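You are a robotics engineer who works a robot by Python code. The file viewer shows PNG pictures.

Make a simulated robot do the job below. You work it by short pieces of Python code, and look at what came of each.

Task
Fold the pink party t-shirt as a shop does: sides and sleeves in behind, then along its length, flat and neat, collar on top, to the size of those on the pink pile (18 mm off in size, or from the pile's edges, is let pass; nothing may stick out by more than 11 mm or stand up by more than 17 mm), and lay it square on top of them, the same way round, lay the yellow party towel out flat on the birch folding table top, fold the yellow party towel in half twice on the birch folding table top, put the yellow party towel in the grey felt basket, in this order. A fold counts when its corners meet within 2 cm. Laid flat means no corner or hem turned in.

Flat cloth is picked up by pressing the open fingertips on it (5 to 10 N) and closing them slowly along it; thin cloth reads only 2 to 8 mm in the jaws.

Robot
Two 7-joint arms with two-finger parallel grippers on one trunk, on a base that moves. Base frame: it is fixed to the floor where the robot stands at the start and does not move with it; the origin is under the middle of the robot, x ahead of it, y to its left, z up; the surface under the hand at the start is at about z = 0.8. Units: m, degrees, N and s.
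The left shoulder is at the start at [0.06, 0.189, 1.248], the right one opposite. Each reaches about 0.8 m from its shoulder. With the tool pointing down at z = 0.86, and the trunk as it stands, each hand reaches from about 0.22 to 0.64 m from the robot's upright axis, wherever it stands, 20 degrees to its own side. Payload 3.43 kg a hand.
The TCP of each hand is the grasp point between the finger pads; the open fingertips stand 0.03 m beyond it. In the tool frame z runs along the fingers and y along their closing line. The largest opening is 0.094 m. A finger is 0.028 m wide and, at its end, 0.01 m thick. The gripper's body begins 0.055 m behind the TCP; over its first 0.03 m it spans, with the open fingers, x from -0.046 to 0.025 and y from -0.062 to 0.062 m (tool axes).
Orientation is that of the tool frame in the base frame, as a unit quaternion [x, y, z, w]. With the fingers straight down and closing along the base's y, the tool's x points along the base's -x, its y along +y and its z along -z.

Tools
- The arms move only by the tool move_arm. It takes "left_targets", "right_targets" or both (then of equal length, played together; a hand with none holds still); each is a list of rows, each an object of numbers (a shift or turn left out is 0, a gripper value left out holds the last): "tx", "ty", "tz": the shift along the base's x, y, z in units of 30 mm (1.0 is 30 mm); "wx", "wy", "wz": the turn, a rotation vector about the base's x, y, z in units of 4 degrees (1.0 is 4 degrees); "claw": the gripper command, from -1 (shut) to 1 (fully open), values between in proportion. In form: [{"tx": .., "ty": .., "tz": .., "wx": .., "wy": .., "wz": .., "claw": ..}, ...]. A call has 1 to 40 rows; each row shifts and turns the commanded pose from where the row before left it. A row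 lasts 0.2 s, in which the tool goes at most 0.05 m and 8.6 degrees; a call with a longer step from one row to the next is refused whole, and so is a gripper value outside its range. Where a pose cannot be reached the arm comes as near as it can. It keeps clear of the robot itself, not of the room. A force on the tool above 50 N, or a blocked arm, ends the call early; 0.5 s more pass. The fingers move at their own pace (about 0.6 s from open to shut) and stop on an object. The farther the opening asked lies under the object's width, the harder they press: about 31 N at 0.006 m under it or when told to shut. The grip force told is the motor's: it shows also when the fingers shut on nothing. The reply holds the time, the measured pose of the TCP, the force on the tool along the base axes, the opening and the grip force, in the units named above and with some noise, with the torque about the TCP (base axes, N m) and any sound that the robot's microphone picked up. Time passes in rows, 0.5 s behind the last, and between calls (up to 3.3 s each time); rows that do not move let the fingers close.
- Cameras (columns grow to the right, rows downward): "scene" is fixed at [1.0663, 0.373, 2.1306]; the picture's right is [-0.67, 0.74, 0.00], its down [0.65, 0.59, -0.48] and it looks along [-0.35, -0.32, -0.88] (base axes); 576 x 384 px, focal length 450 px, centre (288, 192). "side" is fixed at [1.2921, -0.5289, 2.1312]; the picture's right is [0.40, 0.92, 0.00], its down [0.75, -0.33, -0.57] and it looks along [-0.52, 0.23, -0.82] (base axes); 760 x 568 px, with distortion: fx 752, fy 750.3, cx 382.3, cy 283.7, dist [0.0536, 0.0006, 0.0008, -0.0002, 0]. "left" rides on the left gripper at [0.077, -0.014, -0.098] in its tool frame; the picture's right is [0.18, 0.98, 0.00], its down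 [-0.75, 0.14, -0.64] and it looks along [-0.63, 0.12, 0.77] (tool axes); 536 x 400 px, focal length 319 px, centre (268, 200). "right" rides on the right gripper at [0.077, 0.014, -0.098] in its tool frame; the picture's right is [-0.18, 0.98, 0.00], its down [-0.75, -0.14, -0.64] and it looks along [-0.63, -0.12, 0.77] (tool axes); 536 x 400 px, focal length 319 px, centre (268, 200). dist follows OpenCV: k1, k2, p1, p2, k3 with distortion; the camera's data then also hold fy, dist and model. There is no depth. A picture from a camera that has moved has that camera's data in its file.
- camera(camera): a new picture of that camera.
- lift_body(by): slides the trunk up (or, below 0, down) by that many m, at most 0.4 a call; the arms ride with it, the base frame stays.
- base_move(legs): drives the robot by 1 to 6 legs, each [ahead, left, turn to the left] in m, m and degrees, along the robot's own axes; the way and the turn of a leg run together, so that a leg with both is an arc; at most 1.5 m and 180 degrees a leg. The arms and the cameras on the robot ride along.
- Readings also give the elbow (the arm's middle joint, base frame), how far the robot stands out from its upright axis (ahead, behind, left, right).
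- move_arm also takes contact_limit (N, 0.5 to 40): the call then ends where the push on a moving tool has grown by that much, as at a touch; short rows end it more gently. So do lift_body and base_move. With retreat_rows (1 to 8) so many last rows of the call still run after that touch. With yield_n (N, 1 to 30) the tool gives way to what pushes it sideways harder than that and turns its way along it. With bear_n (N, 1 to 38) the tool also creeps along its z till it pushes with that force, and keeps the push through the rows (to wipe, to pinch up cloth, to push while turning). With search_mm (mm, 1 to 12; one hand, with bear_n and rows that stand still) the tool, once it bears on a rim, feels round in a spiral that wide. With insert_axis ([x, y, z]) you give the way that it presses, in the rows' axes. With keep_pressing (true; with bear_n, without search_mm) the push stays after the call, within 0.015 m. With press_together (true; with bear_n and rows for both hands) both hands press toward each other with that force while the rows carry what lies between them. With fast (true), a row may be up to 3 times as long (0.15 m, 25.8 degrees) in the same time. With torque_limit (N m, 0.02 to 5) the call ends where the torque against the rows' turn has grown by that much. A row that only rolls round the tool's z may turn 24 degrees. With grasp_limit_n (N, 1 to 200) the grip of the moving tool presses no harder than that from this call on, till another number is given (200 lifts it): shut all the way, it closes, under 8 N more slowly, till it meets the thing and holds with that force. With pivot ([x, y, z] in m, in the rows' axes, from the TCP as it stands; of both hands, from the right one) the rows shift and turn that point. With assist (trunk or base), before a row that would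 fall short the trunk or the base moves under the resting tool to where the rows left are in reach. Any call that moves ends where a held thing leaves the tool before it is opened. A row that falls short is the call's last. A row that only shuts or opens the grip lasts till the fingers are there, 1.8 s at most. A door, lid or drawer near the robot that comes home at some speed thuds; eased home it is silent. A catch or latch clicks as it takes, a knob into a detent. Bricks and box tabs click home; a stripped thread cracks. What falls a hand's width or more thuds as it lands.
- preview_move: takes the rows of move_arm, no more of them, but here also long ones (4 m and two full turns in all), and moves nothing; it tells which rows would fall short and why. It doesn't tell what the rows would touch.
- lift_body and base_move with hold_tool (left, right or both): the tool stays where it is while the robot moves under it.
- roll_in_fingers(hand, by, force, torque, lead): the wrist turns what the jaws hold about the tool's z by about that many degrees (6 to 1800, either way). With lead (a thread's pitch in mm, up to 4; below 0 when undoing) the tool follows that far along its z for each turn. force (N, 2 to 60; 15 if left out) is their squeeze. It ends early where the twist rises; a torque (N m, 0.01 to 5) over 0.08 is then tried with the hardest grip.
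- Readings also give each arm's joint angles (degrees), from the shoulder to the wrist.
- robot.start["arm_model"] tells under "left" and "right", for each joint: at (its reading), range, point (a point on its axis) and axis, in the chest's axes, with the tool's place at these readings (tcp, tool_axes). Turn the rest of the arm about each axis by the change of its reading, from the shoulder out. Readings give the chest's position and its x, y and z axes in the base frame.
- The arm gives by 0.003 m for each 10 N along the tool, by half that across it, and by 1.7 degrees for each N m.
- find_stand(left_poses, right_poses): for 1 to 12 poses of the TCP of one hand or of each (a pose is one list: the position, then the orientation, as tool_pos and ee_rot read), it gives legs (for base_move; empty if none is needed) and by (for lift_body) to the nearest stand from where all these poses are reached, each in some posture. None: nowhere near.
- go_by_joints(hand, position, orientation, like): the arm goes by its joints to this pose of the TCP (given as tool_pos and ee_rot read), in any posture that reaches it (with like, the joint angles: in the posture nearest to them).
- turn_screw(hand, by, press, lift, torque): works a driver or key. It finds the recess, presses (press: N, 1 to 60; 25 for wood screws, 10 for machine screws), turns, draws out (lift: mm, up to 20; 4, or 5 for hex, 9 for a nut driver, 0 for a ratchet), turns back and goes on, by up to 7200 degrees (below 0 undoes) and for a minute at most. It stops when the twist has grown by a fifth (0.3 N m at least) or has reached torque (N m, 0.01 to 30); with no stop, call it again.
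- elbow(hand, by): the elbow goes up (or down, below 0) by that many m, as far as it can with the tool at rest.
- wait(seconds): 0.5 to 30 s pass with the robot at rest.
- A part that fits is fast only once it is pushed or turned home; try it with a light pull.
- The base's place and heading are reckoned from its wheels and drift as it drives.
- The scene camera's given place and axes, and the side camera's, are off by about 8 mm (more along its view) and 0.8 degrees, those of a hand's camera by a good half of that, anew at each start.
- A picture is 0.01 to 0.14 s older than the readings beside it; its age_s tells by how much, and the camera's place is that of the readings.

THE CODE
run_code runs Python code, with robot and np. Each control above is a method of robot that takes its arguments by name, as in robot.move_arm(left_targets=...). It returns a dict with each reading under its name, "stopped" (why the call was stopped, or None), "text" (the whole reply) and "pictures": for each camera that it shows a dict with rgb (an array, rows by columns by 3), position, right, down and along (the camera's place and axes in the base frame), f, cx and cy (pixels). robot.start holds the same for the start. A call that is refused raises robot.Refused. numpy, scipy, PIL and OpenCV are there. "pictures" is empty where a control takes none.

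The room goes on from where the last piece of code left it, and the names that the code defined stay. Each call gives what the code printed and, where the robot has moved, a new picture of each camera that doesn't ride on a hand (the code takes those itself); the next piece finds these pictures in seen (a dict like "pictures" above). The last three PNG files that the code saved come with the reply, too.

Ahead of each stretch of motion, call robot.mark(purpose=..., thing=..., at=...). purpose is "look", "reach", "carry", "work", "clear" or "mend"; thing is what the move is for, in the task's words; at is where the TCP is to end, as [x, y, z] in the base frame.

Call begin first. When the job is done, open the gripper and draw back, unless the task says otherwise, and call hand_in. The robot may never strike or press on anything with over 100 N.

Request:
begin()

```text
The code runs in /workdir/runs/start0.
time_s: 0.0
left_tool_pos: [0.3536, -0.0011, 1.0912]
left_ee_rot: [-0.001, 1.0, 0.003, 0.001]
left_force: [0.0, 0.0, 0.0]
left_ft_torque: [0.0, 0.0, 0.0]
left_grip_width: 0.0939
left_gripper_force: 0.1
left_joint angles: [-33.0, 21.8, 12.1, 114.3, -0.5, 31.9, 33.5]
left_elbow: [0.2079, 0.093, 1.508]
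right_tool_pos: [0.2712, -0.3438, 1.0564]
right_ee_rot: [0.001, 1.0, 0.003, -0.004]
right_force: [0.0, 0.0, 0.0]
right_ft_torque: [0.0, 0.0, 0.0]
right_grip_width: 0.0939
right_gripper_force: 0.0
right_joint angles: [36.3, 6.0, 33.0, 122.4, 0.1, 19.1, -36.2]
right_elbow: [0.1759, -0.2741, 1.508]
trunk travel left (down, up): [-0.82, 0.17]
robot x, y, heading: [-0.0052, -0.0007, -0.1]
stands out: [0.4, 0.23, 0.28, 0.41]
chest position: [0.0012, -0.0013, 1.2482]
chest axes: [[1.0, 0.0, -0.001], [0.0, 1.0, 0.001], [0.001, -0.001, 1.0]]
at 0 s; pictures: scene, side
```

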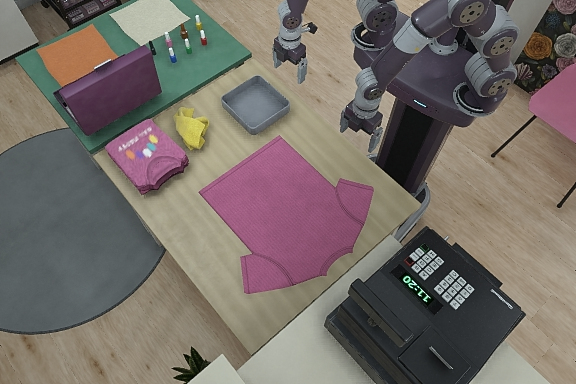

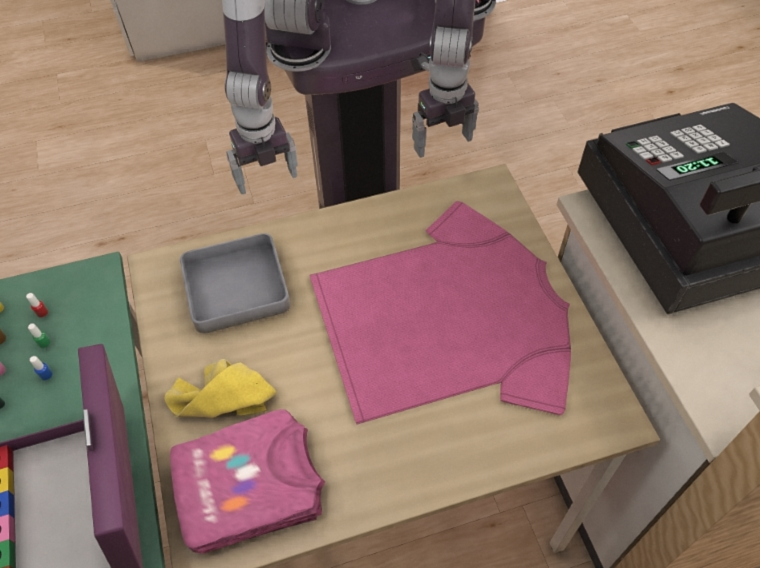

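```python
from PIL import Image
import cv2, json
print(robot.start.keys())
print(robot.start['arm_model'])
P={}
for c in ['scene','side','left','right']:
    r=robot.camera(camera=c)
    p=r['pictures'][c]; P[c]=p
    print(c,{k:v for k,v in p.items() if k!='rgb'})
    Image.fromarray(p['rgb']).save(f'{c}0.png')
Image.fromarray(P['side']['rgb']).resize((1520,1136),Image.LANCZOS).save('a.png')
Image.fromarray(P['scene']['rgb']).resize((1728,1152),Image.LANCZOS).save('b.png')
Image.fromarray(np.hstack([P['left']['rgb'],P['right']['rgb']])).save('c.png')
```

```text
dict_keys(['stopped', 'text', 'time_s', 'left_tool_pos', 'left_ee_rot', 'left_force', 'left_ft_torque', 'left_grip_width', 'left_gripper_force', 'left_joint angles', 'left_elbow', 'right_tool_pos', 'right_ee_rot', 'right_force', 'right_ft_torque', 'right_grip_width', 'right_gripper_force', 'right_joint angles', 'right_elbow', 'trunk travel left (down, up)', 'robot x, y, heading', 'stands out', 'chest position', 'chest axes', 'pictures', 'arm_model'])
{'left': {'at': [-33.0, 21.77, 12.1, 114.26, -0.54, 31.91, 33.52], 'range': [[-129.0, 129.0], [-18.0, 155.0], [-26.0, 95.0], [2.0, 147.0], [-164.0, 164.0], [-115.0, 55.0], [-172.0, 172.0]], 'point': [[0.0589, 0.19, -0.0997], [0.0588, 0.1901, 0.0003], [0.108, 0.1582, 0.1478], [0.2063, 0.0944, 0.2604], [0.2694, 0.0534, 0.2053], [0.351, 0.0004, 0.0493], [0.3512, 0.0006, -0.0207]], 'axis': [[-0.001, 0.001, 1.0], [0.5446, 0.8387, -0.0003], [0.5446, 0.8387, -0.0003], [0.5446, 0.8387, -0.0003], [-0.4436, 0.2884, 0.8485], [0.5513, 0.8343, 0.0047], [-0.0031, -0.0036, 1.0]], 'slides': [False, False, False, False, False, False, False], 'tcp': [0.3516, 0.0011, -0.1557], 'tool_axes': [[-1.0, -0.0011, -0.0031], [-0.0011, 1.0, 0.0036], [0.0031, 0.0036, -1.0]]}, 'right': {'at': [36.26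, 5.96, 33.05, 122.43, 0.12, 19.1, -36.24], 'range': [[-129.0, 129.0], [-18.0, 155.0], [-26.0, 95.0], [2.0, 147.0], [-164.0, 164.0], [-115.0, 55.0], [-172.0, 172.0]], 'point': [[0.0589, -0.1877, -0.0994], [0.0588, -0.1876, 0.0006], [0.0719, -0.1972, 0.1586], [0.1741, -0.2721, 0.2603], [0.2229, -0.3079, 0.1893], [0.2703, -0.3427, 0.015], [0.2698, -0.3424, -0.055]], 'axis': [[0.001, -0.001, -1.0], [0.5915, 0.8063, -0.0002], [0.5915, 0.8063, -0.0002], [0.5915, 0.8063, -0.0002], [0.2575, -0.1892, -0.9476], [0.5931, 0.8051, 0.0004], [-0.0063, 0.0052, -1.0]], 'slides': [False, False, False, False, False, False, False], 'tcp': [0.269, -0.3417, -0.1899], 'tool_axes': [[-1.0, 0.0024, 0.0063], [0.0024, 1.0, 0.0052], [-0.0063, 0.0052, -1.0]]}}
scene {'position': array([1.0663, 0.373 , 2.1306]), 'right': array([-0.6726,  0.74  ,  0.    ]), 'down': array([ 0.6505,  0.5913, -0.4767]), 'along': array([-0.3527, -0.3206, -0.8791]), 'f': 449.6, 'cx': 288.0, 'cy': 192.0, 'age_s': 0.025}
side {'position': array([ 1.2921, -0.5289,  2.1312]), 'right': array([0.4015, 0.9159, 0.    ]), 'down': array([ 0.7521, -0.3297, -0.5707]), 'along': array([-0.5227,  0.2291, -0.8212]), 'f': 752.0, 'cx': 382.3, 'cy': 283.7, 'fy': 750.3, 'dist': array([ 0.0536,  0.0006,  0.0008, -0.0002,  0.    ]), 'model': 'radial', 'age_s': 0.015}
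left {'position': array([ 0.2786, -0.0173,  1.1897]), 'right': array([-0.1858,  0.9826,  0.0062]), 'down': array([0.7536, 0.1384, 0.6425]), 'along': array([ 0.6306,  0.1239, -0.7662]), 'f': 318.9, 'cx': 268.0, 'cy': 200.0, 'age_s': 0.039}
right {'position': array([ 0.1947, -0.3308,  1.155 ]), 'right': array([0.1861, 0.9825, 0.0059]), 'down': array([ 0.7597, -0.1477,  0.6333]), 'along': array([ 0.6231, -0.1134, -0.7739]), 'f': 318.9, 'cx': 268.0, 'cy': 200.0, 'age_s': 0.043}
at 0 s; pictures: a.png, b.png, c.png
```

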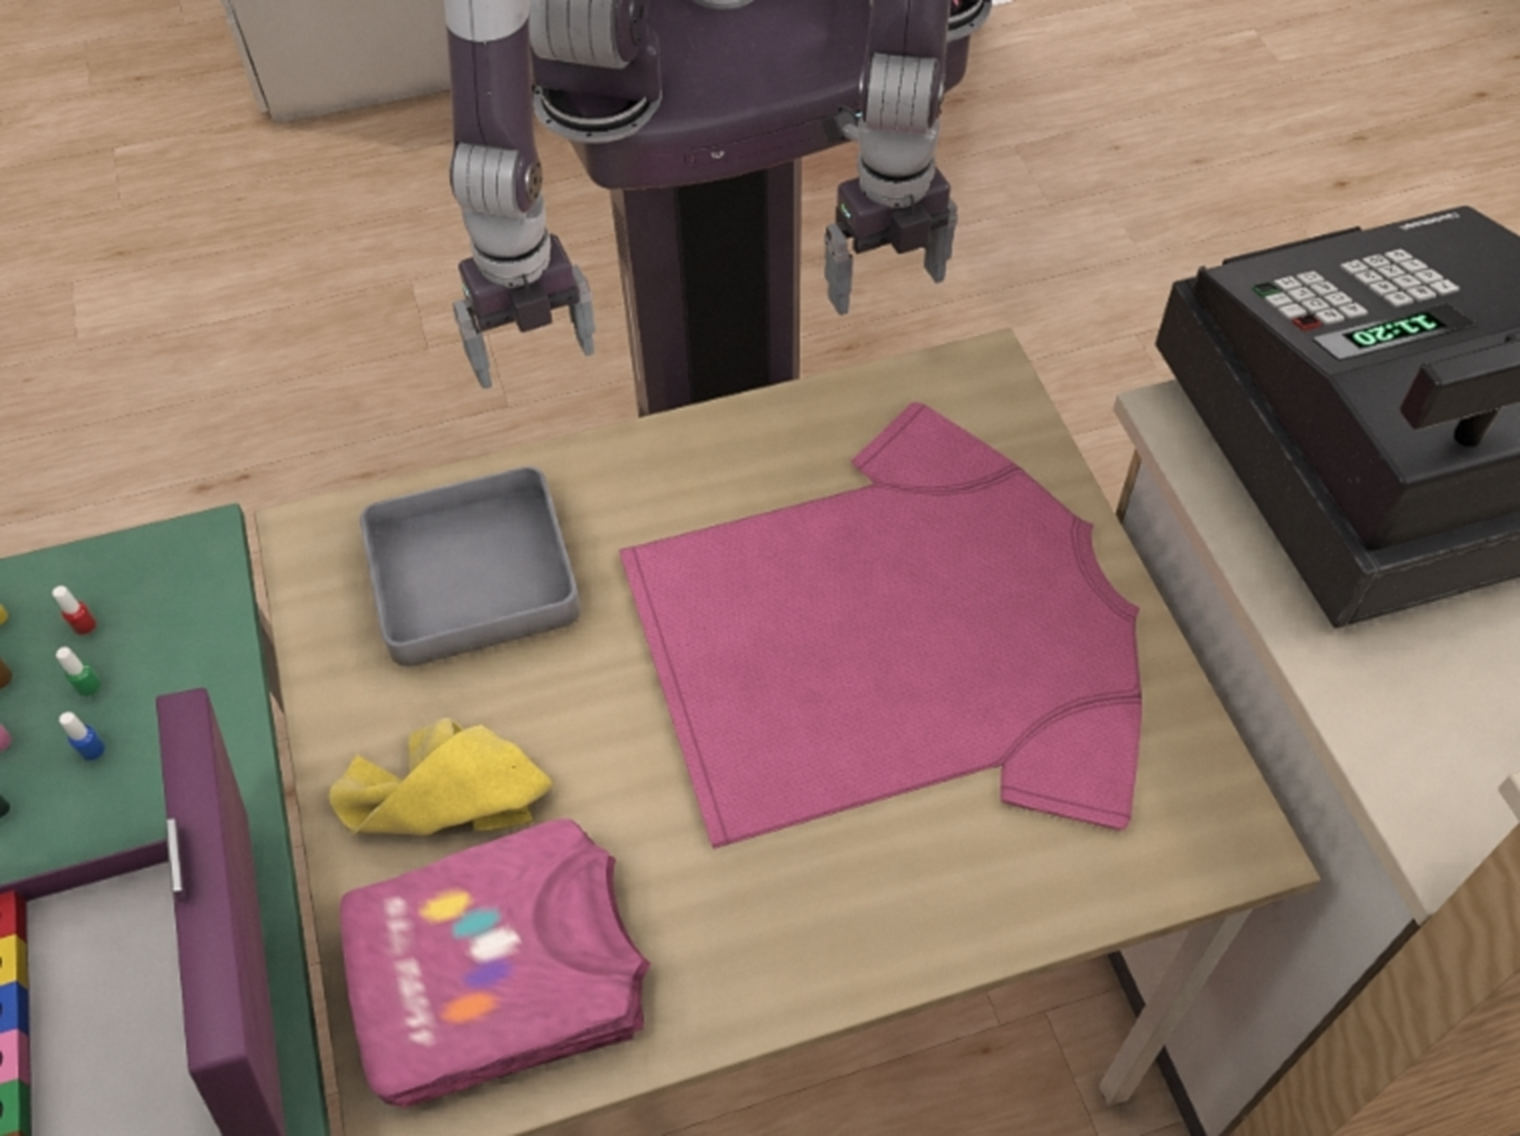

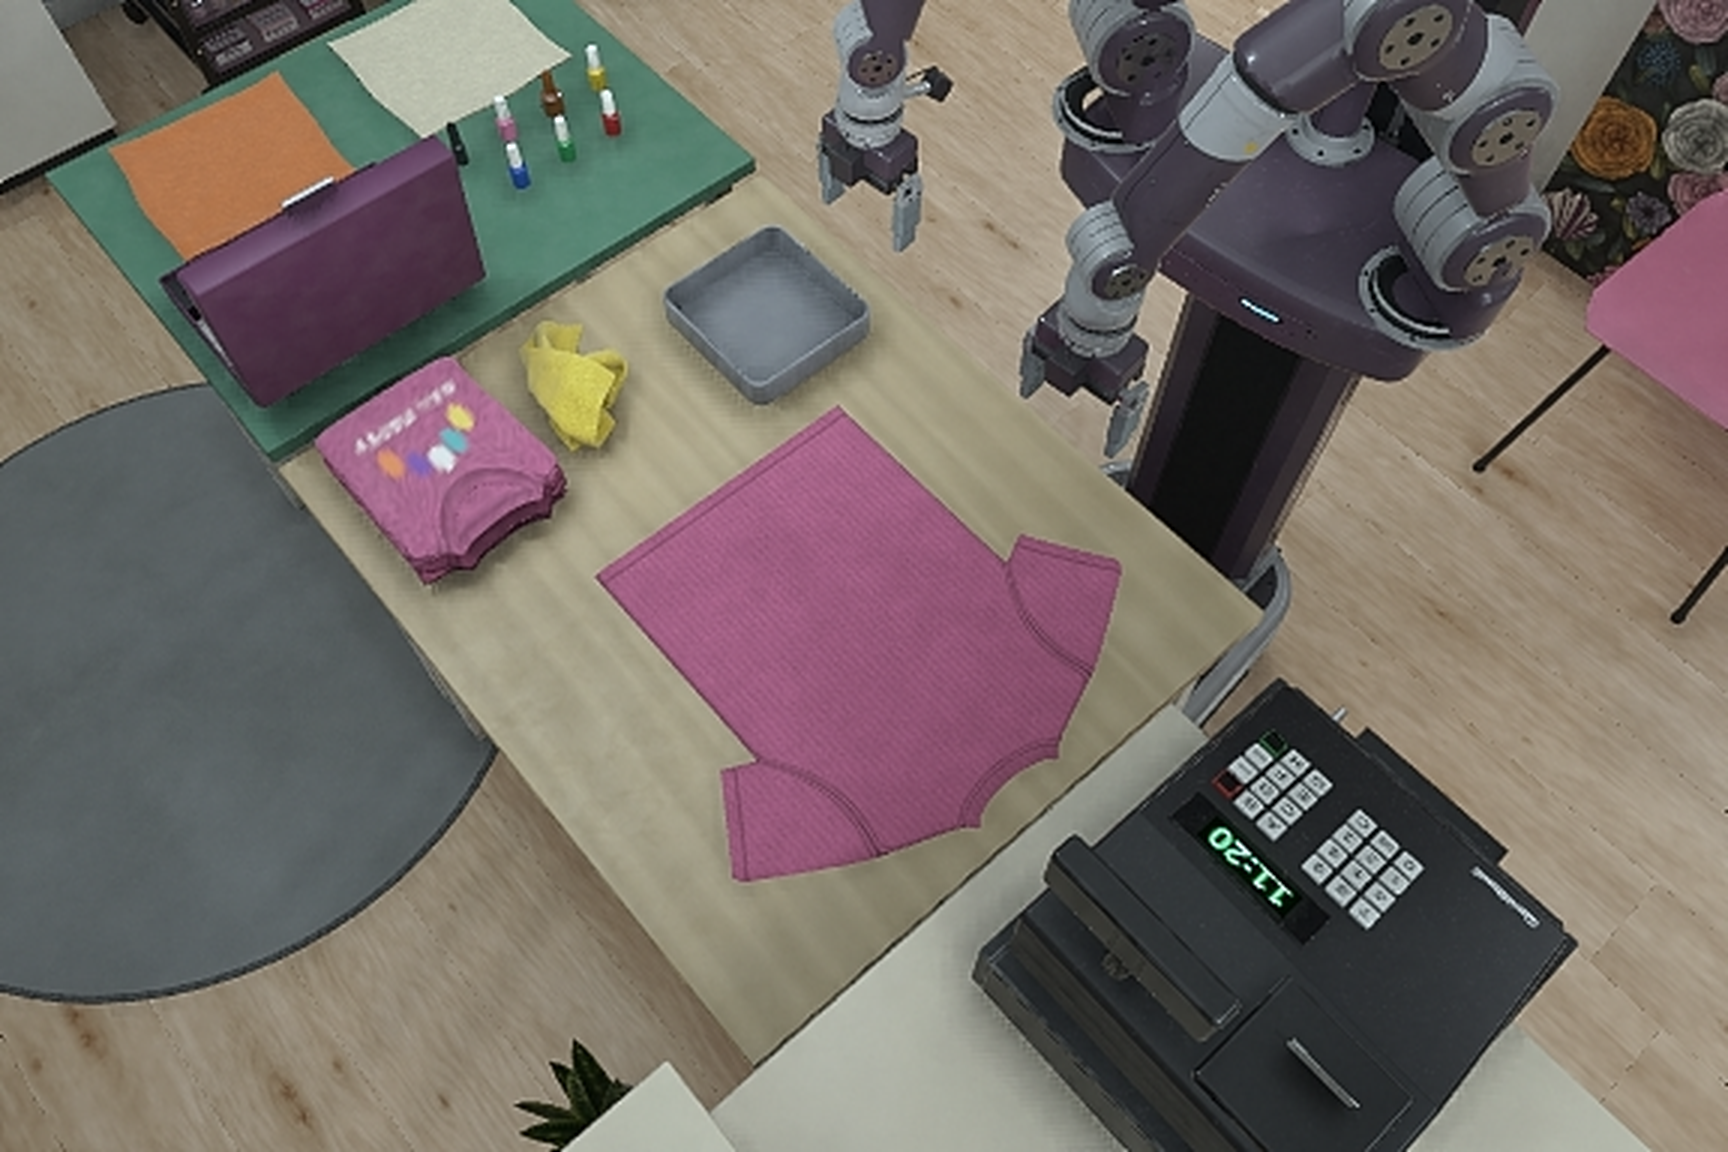

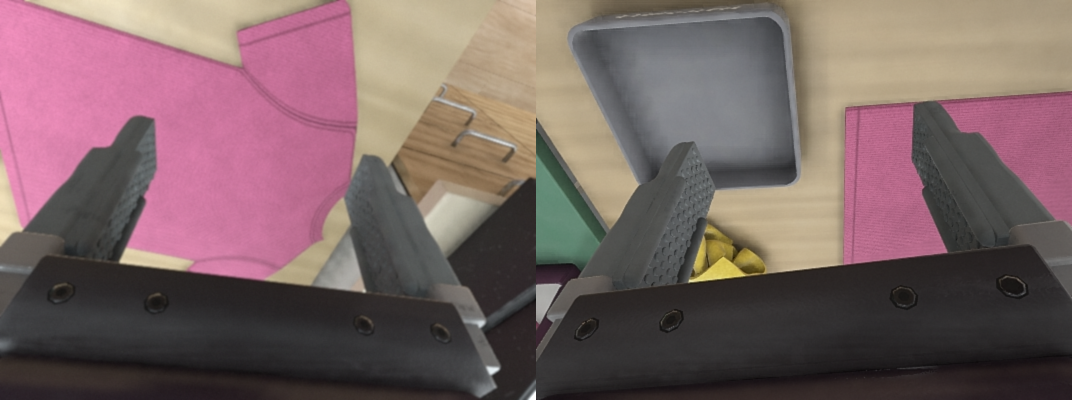

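```python
from scipy.spatial.transform import Rotation as Rot
def cm(p):
    R=np.array([p['right'],p['down'],p['along']],float)
    u,s,vt=np.linalg.svd(R); R=u@vt
    K=np.array([[p['f'],0,p['cx']],[0,p.get('fy',p['f']),p['cy']],[0,0,1.]])
    d=np.array(p.get('dist',np.zeros(5)),float)
    return R,np.array(p['position'],float),K,d
def proj(p,X):
    R,t,K,d=cm(p); X=np.asarray(X,float).reshape(-1,3)
    c=(X-t)@R.T
    x=c[:,0]/c[:,2]; y=c[:,1]/c[:,2]; r2=x*x+y*y
    k=1+d[0]*r2+d[1]*r2**2+d[4]*r2**3
    xd=x*k+2*d[2]*x*y+d[3]*(r2+2*x*x); yd=y*k+d[2]*(r2+2*y*y)+2*d[3]*x*y
    uv=np.stack([K[0,0]*xd+K[0,2],K[1,1]*yd+K[1,2]],1)
    uv[c[:,2]<=0.01]=-1e4
    return uv
def ray(p,uv):
    R,t,K,d=cm(p)
    n=cv2.undistortPoints(np.asarray(uv,float).reshape(-1,1,2),K,d).reshape(-1,2)
    v=np.c_[n,np.ones(len(n))]@R
    return t,v/np.linalg.norm(v,axis=1,keepdims=True)
def bp(p,uv,z):
    t,v=ray(p,uv)
    return t+v*((z-t[2])/v[:,2])[:,None]
def tri(obs):
    A=np.zeros((3,3));b=np.zeros(3);L=[]
    for p,uv in obs:
        t,v=ray(p,uv);v=v[0];M=np.eye(3)-np.outer(v,v);A+=M;b+=M@t;L.append((M,t))
    X=np.linalg.solve(A,b)
    return X,[round(float(np.linalg.norm(M@(X-t))),4) for M,t in L]
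def ortho(p,z,xr=(0.15,1.0),yr=(-0.7,0.35),s=0.001,grid=0.05,gridon=True):
    # picture: columns = +y , rows = +x (like the side camera)
    xs=np.arange(xr[0],xr[1],s); ys=np.arange(yr[0],yr[1],s)
    Y,X=np.meshgrid(ys,xs)
    uv=proj(p,np.c_[X.ravel(),Y.ravel(),np.full(X.size,z)]).astype(np.float32)-0.5
    im=cv2.remap(p['rgb'],uv[:,0].reshape(X.shape),uv[:,1].reshape(X.shape),cv2.INTER_CUBIC)
    if gridon:
        ov=im.copy()
        for x in np.arange(np.ceil(xr[0]/grid-1e-6)*grid,xr[1],grid):
            r=int(round((x-xr[0])/s)); cv2.line(ov,(0,r),(im.shape[1],r),(0,255,255),1)
        for y in np.arange(np.ceil(yr[0]/grid-1e-6)*grid,yr[1],grid):
            c=int(round((y-yr[0])/s)); cv2.line(ov,(c,0),(c,im.shape[0]),(0,255,255),1)
        im=cv2.addWeighted(ov,0.25,im,0.75,0)
        for x in np.arange(np.ceil(xr[0]/grid-1e-6)*grid,xr[1],grid):
            r=int(round((x-xr[0])/s)); cv2.putText(im,f'{x:.2f}',(2,r-2),0,0.4,(255,255,255),1)
        for y in np.arange(np.ceil(yr[0]/grid-1e-6)*grid,yr[1],grid):
            c=int(round((y-yr[0])/s)); cv2.putText(im,f'{y:.2f}',(c+1,12),0,0.4,(255,255,255),1)
    return im
def sv(im,n): Image.fromarray(im).save(n)
side={'hemN':(620,551),'hemF':(714,847),'pitN':(873,485),'slN_lo':(852,463),'slN_hi':(920,401),'colN':(1092,524),'colF':(1139,608),'slF_hi':(1130,829),'slF_lo':(1002,800),'pitF':(1003,766),'tNL':(1011,328),'tFL':(1320,881),'shN':(1020,467),'shF':(1141,696)}
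scene={'hemN':(839,405),'hemF':(596,577),'pitN':(1008,562),'slN_lo':(1021,535),'slN_hi':(1121,562),'colN':(1058,758),'colF':(979,827),'slF_hi':(735,881),'slF_lo':(721,770),'pitF':(757,761),'tNL':(1267,614),'tFL':(755,1068),'shN':(1091,675),'shF':(884,854)}
left={'pitN':(243,68),'slN_lo':(237,31),'slN_hi':(349,0),'shN':(356,128),'colF':(323,240)}
right={'hemN':(845-536,107)}
for k in side:
    a=np.array(side[k])/2; b=np.array(scene[k])/3
    print(k,np.round(tri([(P['side'],a),(P['scene'],b)])[0],4),tri([(P['side'],a),(P['scene'],b)])[1],np.round(bp(P['side'],a,0.8)[0,:2],3),np.round(bp(P['scene'],b,0.8)[0,:2],3), np.round(bp(P['left'],left[k],0.8)[0,:2],3) if k in left else '',np.round(bp(P['right'],right[k],0.8)[0,:2],3) if k in right else '')
sv(ortho(P['side'],0.8),'a.png'); sv(ortho(P['scene'],0.8),'b.png')
sv(np.maximum(ortho(P['left'],0.8),ortho(P['right'],0.8)),'c.png')
```

```text
hemN [ 0.3745 -0.2927  0.806 ] [0.0071, 0.0071] [ 0.362 -0.293] [ 0.379 -0.292]  [ 0.352 -0.31 ]
hemF [ 0.732  -0.3322  0.8075] [0.0054, 0.0054] [ 0.723 -0.332] [ 0.736 -0.334]  
pitN [ 0.4058 -0.0044  0.8092] [0.0079, 0.0079] [ 0.39  -0.001] [ 0.41  -0.004] [ 0.404 -0.021] 
slN_lo [ 0.3715 -0.0142  0.8142] [0.0077, 0.0077] [ 0.352 -0.009] [ 0.373 -0.016] [ 0.366 -0.033] 
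slN_hi [0.3279 0.0925 0.8233] [0.0082, 0.0082] [0.301 0.104] [0.324 0.09 ] [0.316 0.078] 
colN [0.5559 0.1841 0.8204] [0.0078, 0.0078] [0.536 0.195] [0.556 0.183]  
colF [0.669  0.1717 0.8224] [0.0066, 0.0066] [0.651 0.183] [0.669 0.17 ] [0.673 0.16 ] 
slF_hi [0.8759 0.0307 0.8235] [0.0033, 0.0033] [0.865 0.04 ] [0.876 0.026]  
slF_lo [ 0.8017 -0.0631  0.8192] [0.0047, 0.0047] [ 0.79  -0.057] [ 0.803 -0.068]  
pitF [ 0.7691 -0.0436  0.8162] [0.0048, 0.0048] [ 0.758 -0.038] [ 0.77  -0.047]  
tNL [0.265  0.2479 0.8144] [0.0104, 0.0104] [0.241 0.257] [0.268 0.249]  
tFL [0.9868 0.1664 0.8156] [0.0033, 0.0033] [0.98  0.174] [0.989 0.165]  
shN [0.4574 0.1514 0.8206] [0.009, 0.009] [0.434 0.162] [0.458 0.151] [0.454 0.139] 
shF [0.7553 0.1197 0.8181] [0.004, 0.004] [0.744 0.128] [0.755 0.117]
at 0 s; pictures: a.png, b.png, c.png
```

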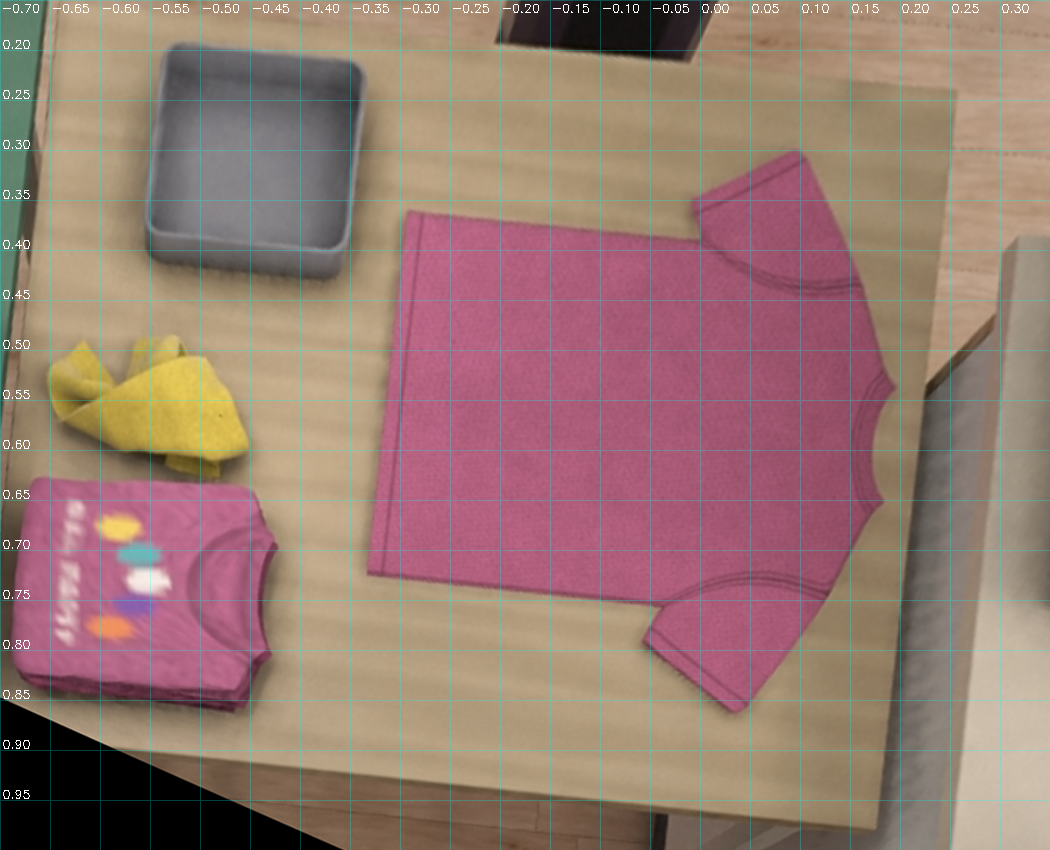

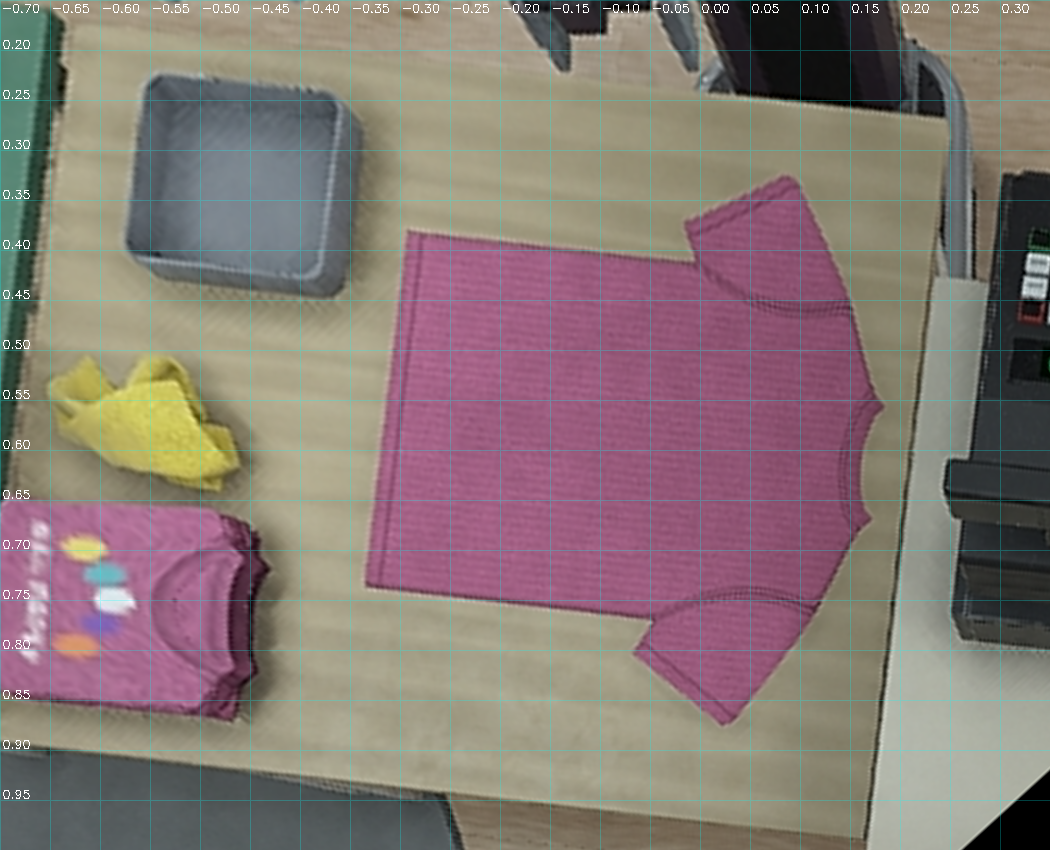

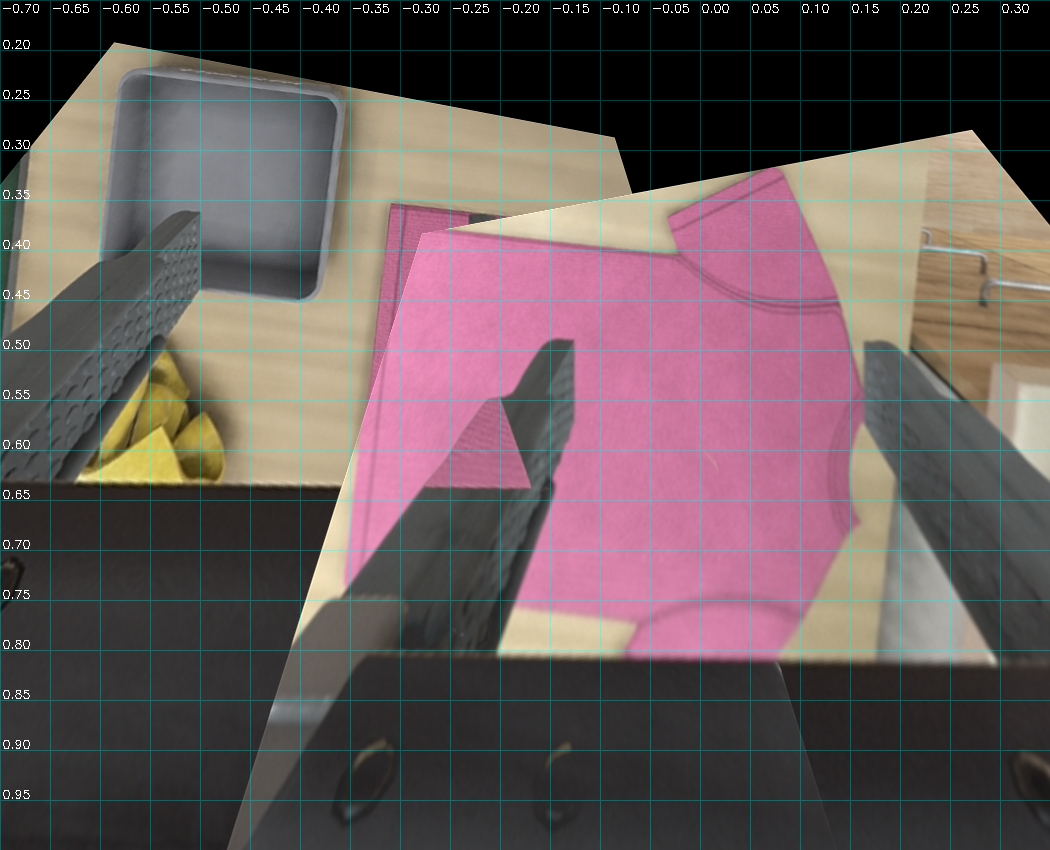

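```python
def grab(c,n=4):
    ims=[]
    for i in range(n):
        r=robot.camera(camera=c); p=r['pictures'][c]; ims.append(p['rgb'].astype(float))
    p=dict(p); p['rgb']=np.clip(np.mean(ims,0)+.5,0,255).astype(np.uint8); p['r']={k:v for k,v in r.items() if k!='pictures'}
    return p
for c in ['scene','side','left','right']: P[c]=grab(c,6)
P0=dict(P)
def crop(p,u0,v0,u1,v1,k=6,tick=10):
    im=cv2.resize(p['rgb'][v0:v1,u0:u1],None,fx=k,fy=k,interpolation=cv2.INTER_CUBIC)
    if tick:
        for u in range((u0//tick+1)*tick,u1,tick):
            cv2.line(im,((u-u0)*k,0),((u-u0)*k,6),(0,255,255),1); cv2.putText(im,str(u),((u-u0)*k-10,18),0,0.35,(0,255,255),1)
        for v in range((v0//tick+1)*tick,v1,tick):
            cv2.line(im,(0,(v-v0)*k),(6,(v-v0)*k),(0,255,255),1); cv2.putText(im,str(v),(8,(v-v0)*k+4),0,0.35,(0,255,255),1)
    return im
sv(crop(P['side'],150,340,350,565,5),'a.png')
sv(crop(P['scene'],95,95,225,205,8),'b.png')
sv(np.vstack([crop(P['side'],210,80,500,210,4),crop(P['scene'],200,20,490,170,4)]),'c.png')
print(P['side']['r']['time_s'])
```

```text
Traceback (most recent call last):
  File "code3", line 21, in <module>
    print(P['side']['r']['time_s'])
          ~~~~~~~~~~~~~~^^^^^^^^^^
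KeyError: 'time_s'
at 0 s; pictures: a.png, b.png, c.png
```

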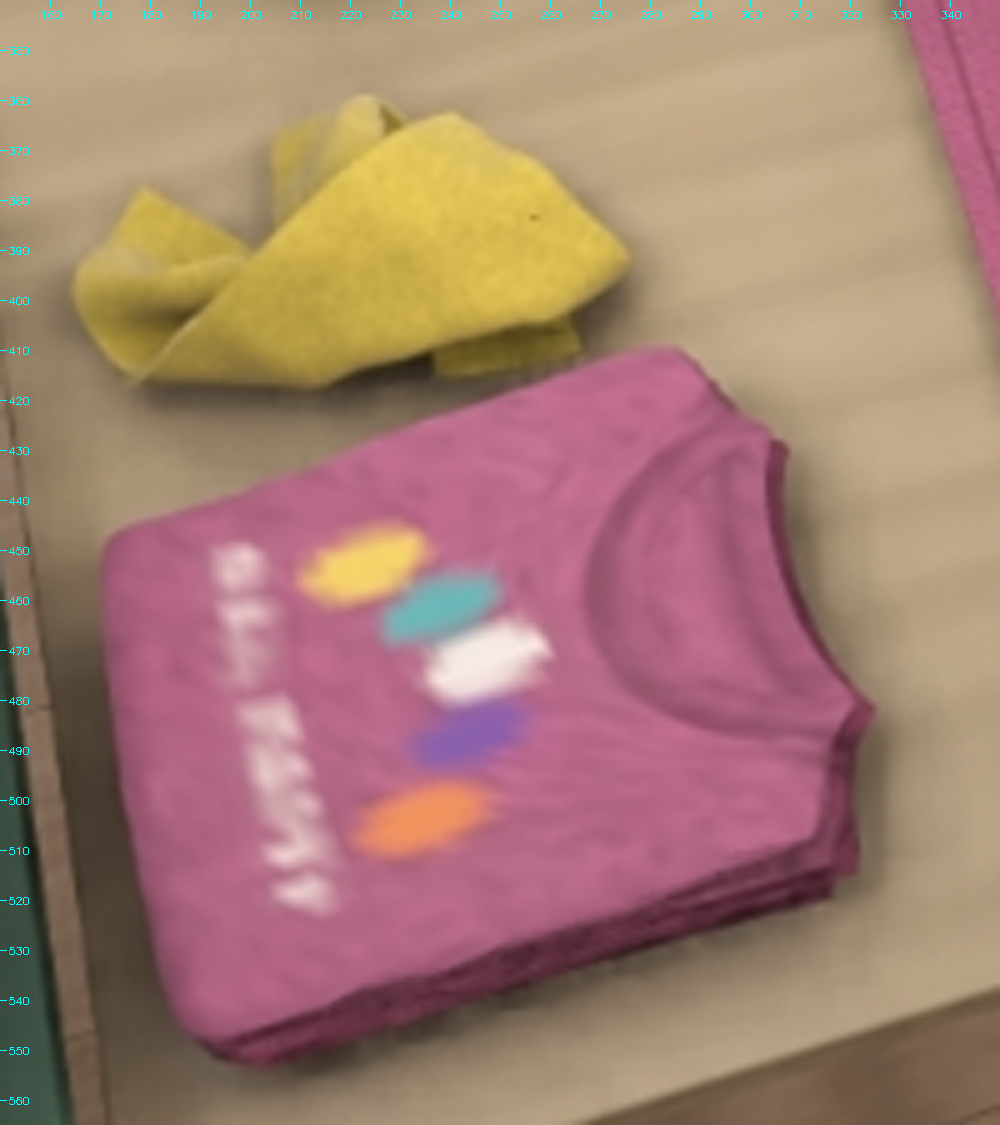

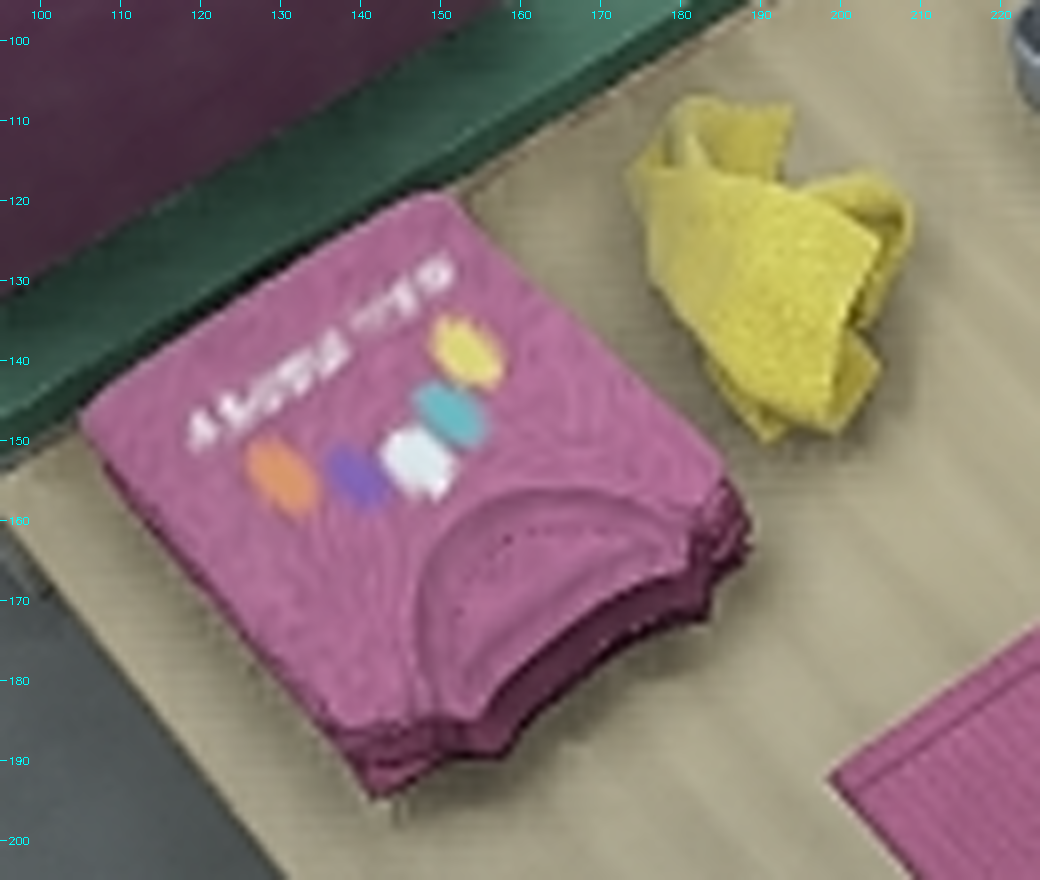

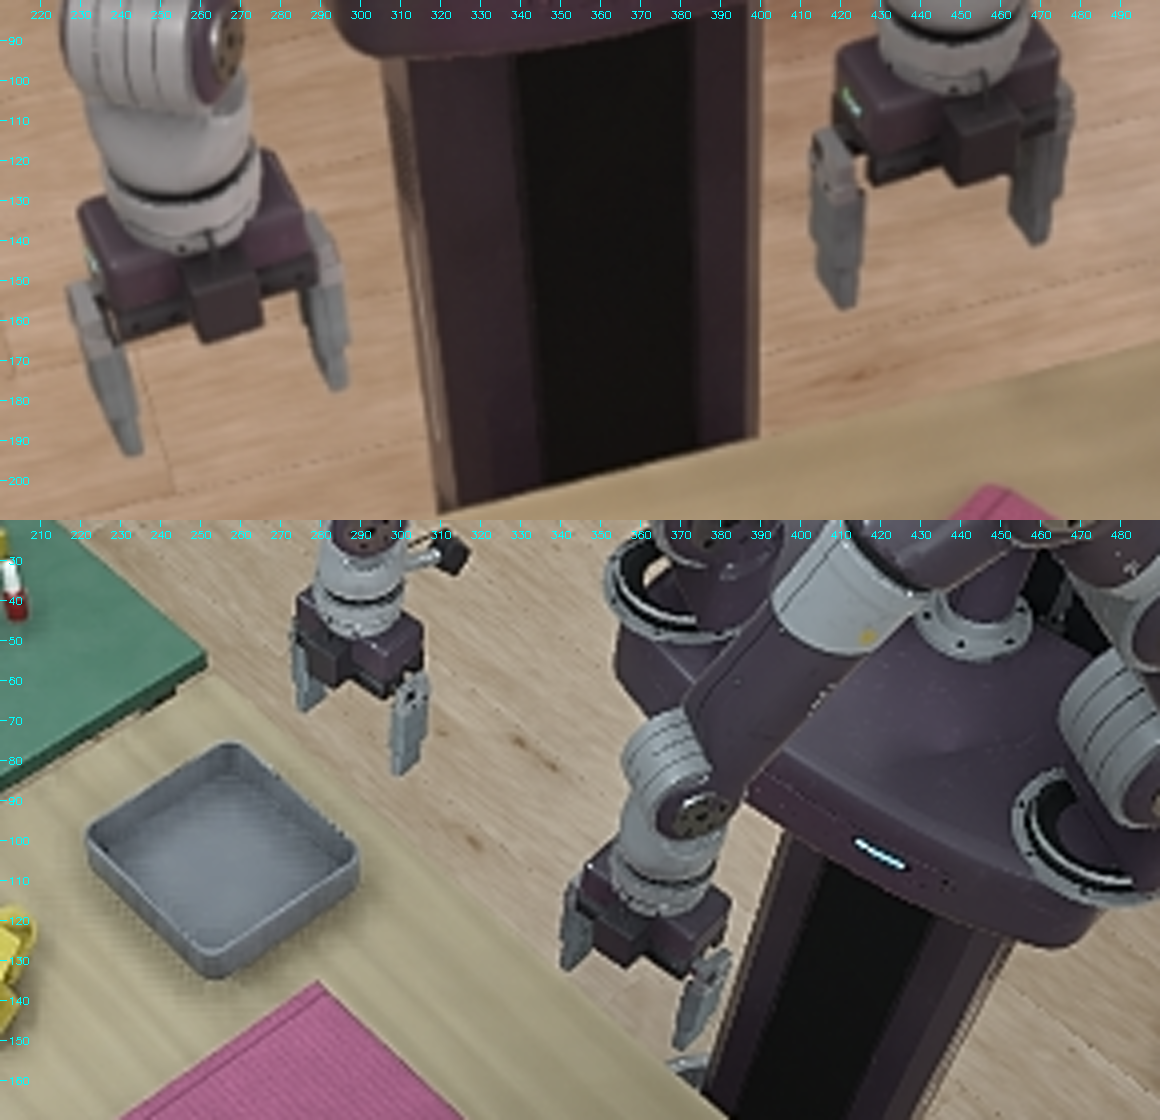

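```python
def tiles(p,pts,h=10,k=10,n=7):
    T=[]
    pad=cv2.copyMakeBorder(p['rgb'],h+1,h+1,h+1,h+1,cv2.BORDER_CONSTANT)
    for name,(u,v) in pts.items():
        ui,vi=int(round(u)),int(round(v))
        im=cv2.resize(pad[vi+1:vi+1+2*h,ui+1:ui+1+2*h],None,fx=k,fy=k,interpolation=cv2.INTER_CUBIC)
        cv2.drawMarker(im,(int((u-ui+h)*k),int((v-vi+h)*k)),(0,255,0),cv2.MARKER_CROSS,10,1)
        cv2.putText(im,f'{name} {u:.1f},{v:.1f}',(2,12),0,0.42,(255,255,0),1); T.append(im)
    while len(T)%n: T.append(np.zeros_like(T[0]))
    return np.vstack([np.hstack(T[i:i+n]) for i in range(0,len(T),n)])
O={'side':{k:tuple(np.array(v)/2) for k,v in side.items()},'scene':{k:tuple(np.array(v)/3) for k,v in scene.items()},
   'left':dict(left),'right':dict(right)}
O['side'].update(Rm=(243.3,193),Rp=(294.5,177),Lm=(421.5,156.5),Lp=(469.5,140.5))
O['scene'].update(Rm=(276,67.5),Rp=(300.5,83),Lm=(342.3,132),Lp=(371,151))
O['left'].update(Lm=(146,117),Lp=(372,156))
O['right'].update(Rm=(688-536,142),Rp=(926-536,101))
sv(tiles(P['side'],O['side']),'a.png');sv(tiles(P['scene'],O['scene']),'b.png')
sv(np.hstack([crop(P['left'],0,0,536,300,2,50),crop(P['right'],0,0,536,300,2,50)]),'c.png')
```

```text
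at 0 s; pictures: a.png, b.png
```

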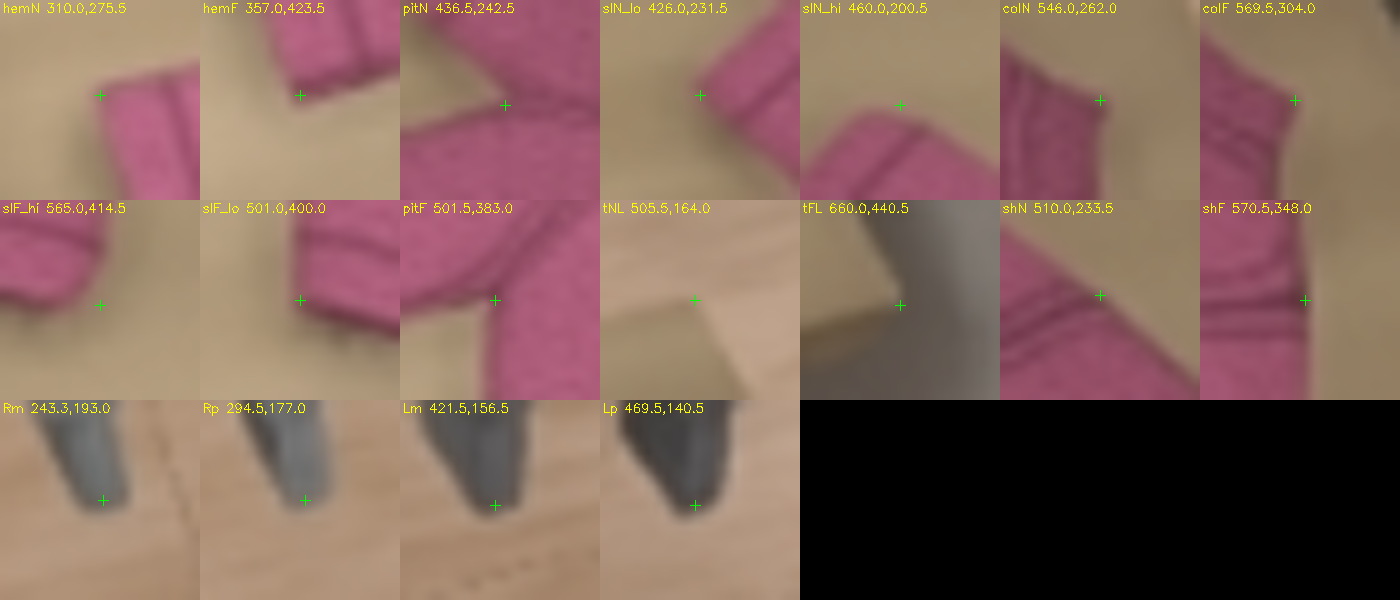

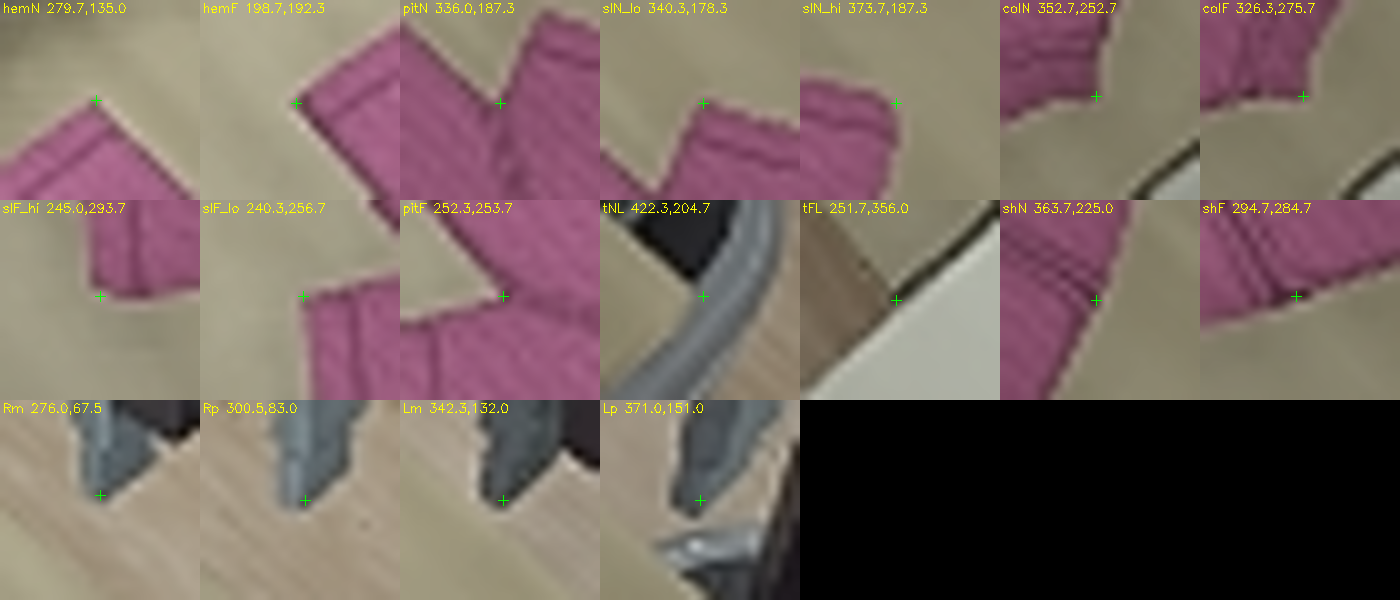

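```python
S0=robot.start
def fingerbox(pos,q,w,hw=0.014):
    R=Rot.from_quat(q).as_matrix(); E=[]
    for s in (-1,1):
        pts=[[x,s*(w/2+t),z] for z in (0.03,0.0) for x,t in ((-hw,0),(hw,0),(hw,.01),(-hw,.01))]
        W=np.array(pts)@R.T+pos
        for a,b in [(0,1),(1,2),(2,3),(3,0),(0,4),(1,5),(2,6),(3,7)]: E.append((W[a],W[b]))
    return E
def overlay(p,E,u0,v0,u1,v1,k):
    im=crop(p,u0,v0,u1,v1,k,0)
    for a,b in E:
        uv=(proj(p,[a,b])-[u0,v0])*k
        cv2.line(im,tuple(uv[0].astype(int).tolist()),tuple(uv[1].astype(int).tolist()),(0,255,0),1)
    return im
EL=fingerbox(S0['left_tool_pos'],S0['left_ee_rot'],0.094);ER=fingerbox(S0['right_tool_pos'],S0['right_ee_rot'],0.094)
sv(overlay(P['left'],EL,0,0,536,300,3),'a.png');sv(overlay(P['right'],ER,0,0,536,300,3),'b.png')
sv(np.vstack([overlay(P['side'],EL+ER,210,80,500,210,4),overlay(P['scene'],EL+ER,200,20,490,170,4)]),'d.png')
```

```text
at 0 s; pictures: a.png, b.png, d.png
```

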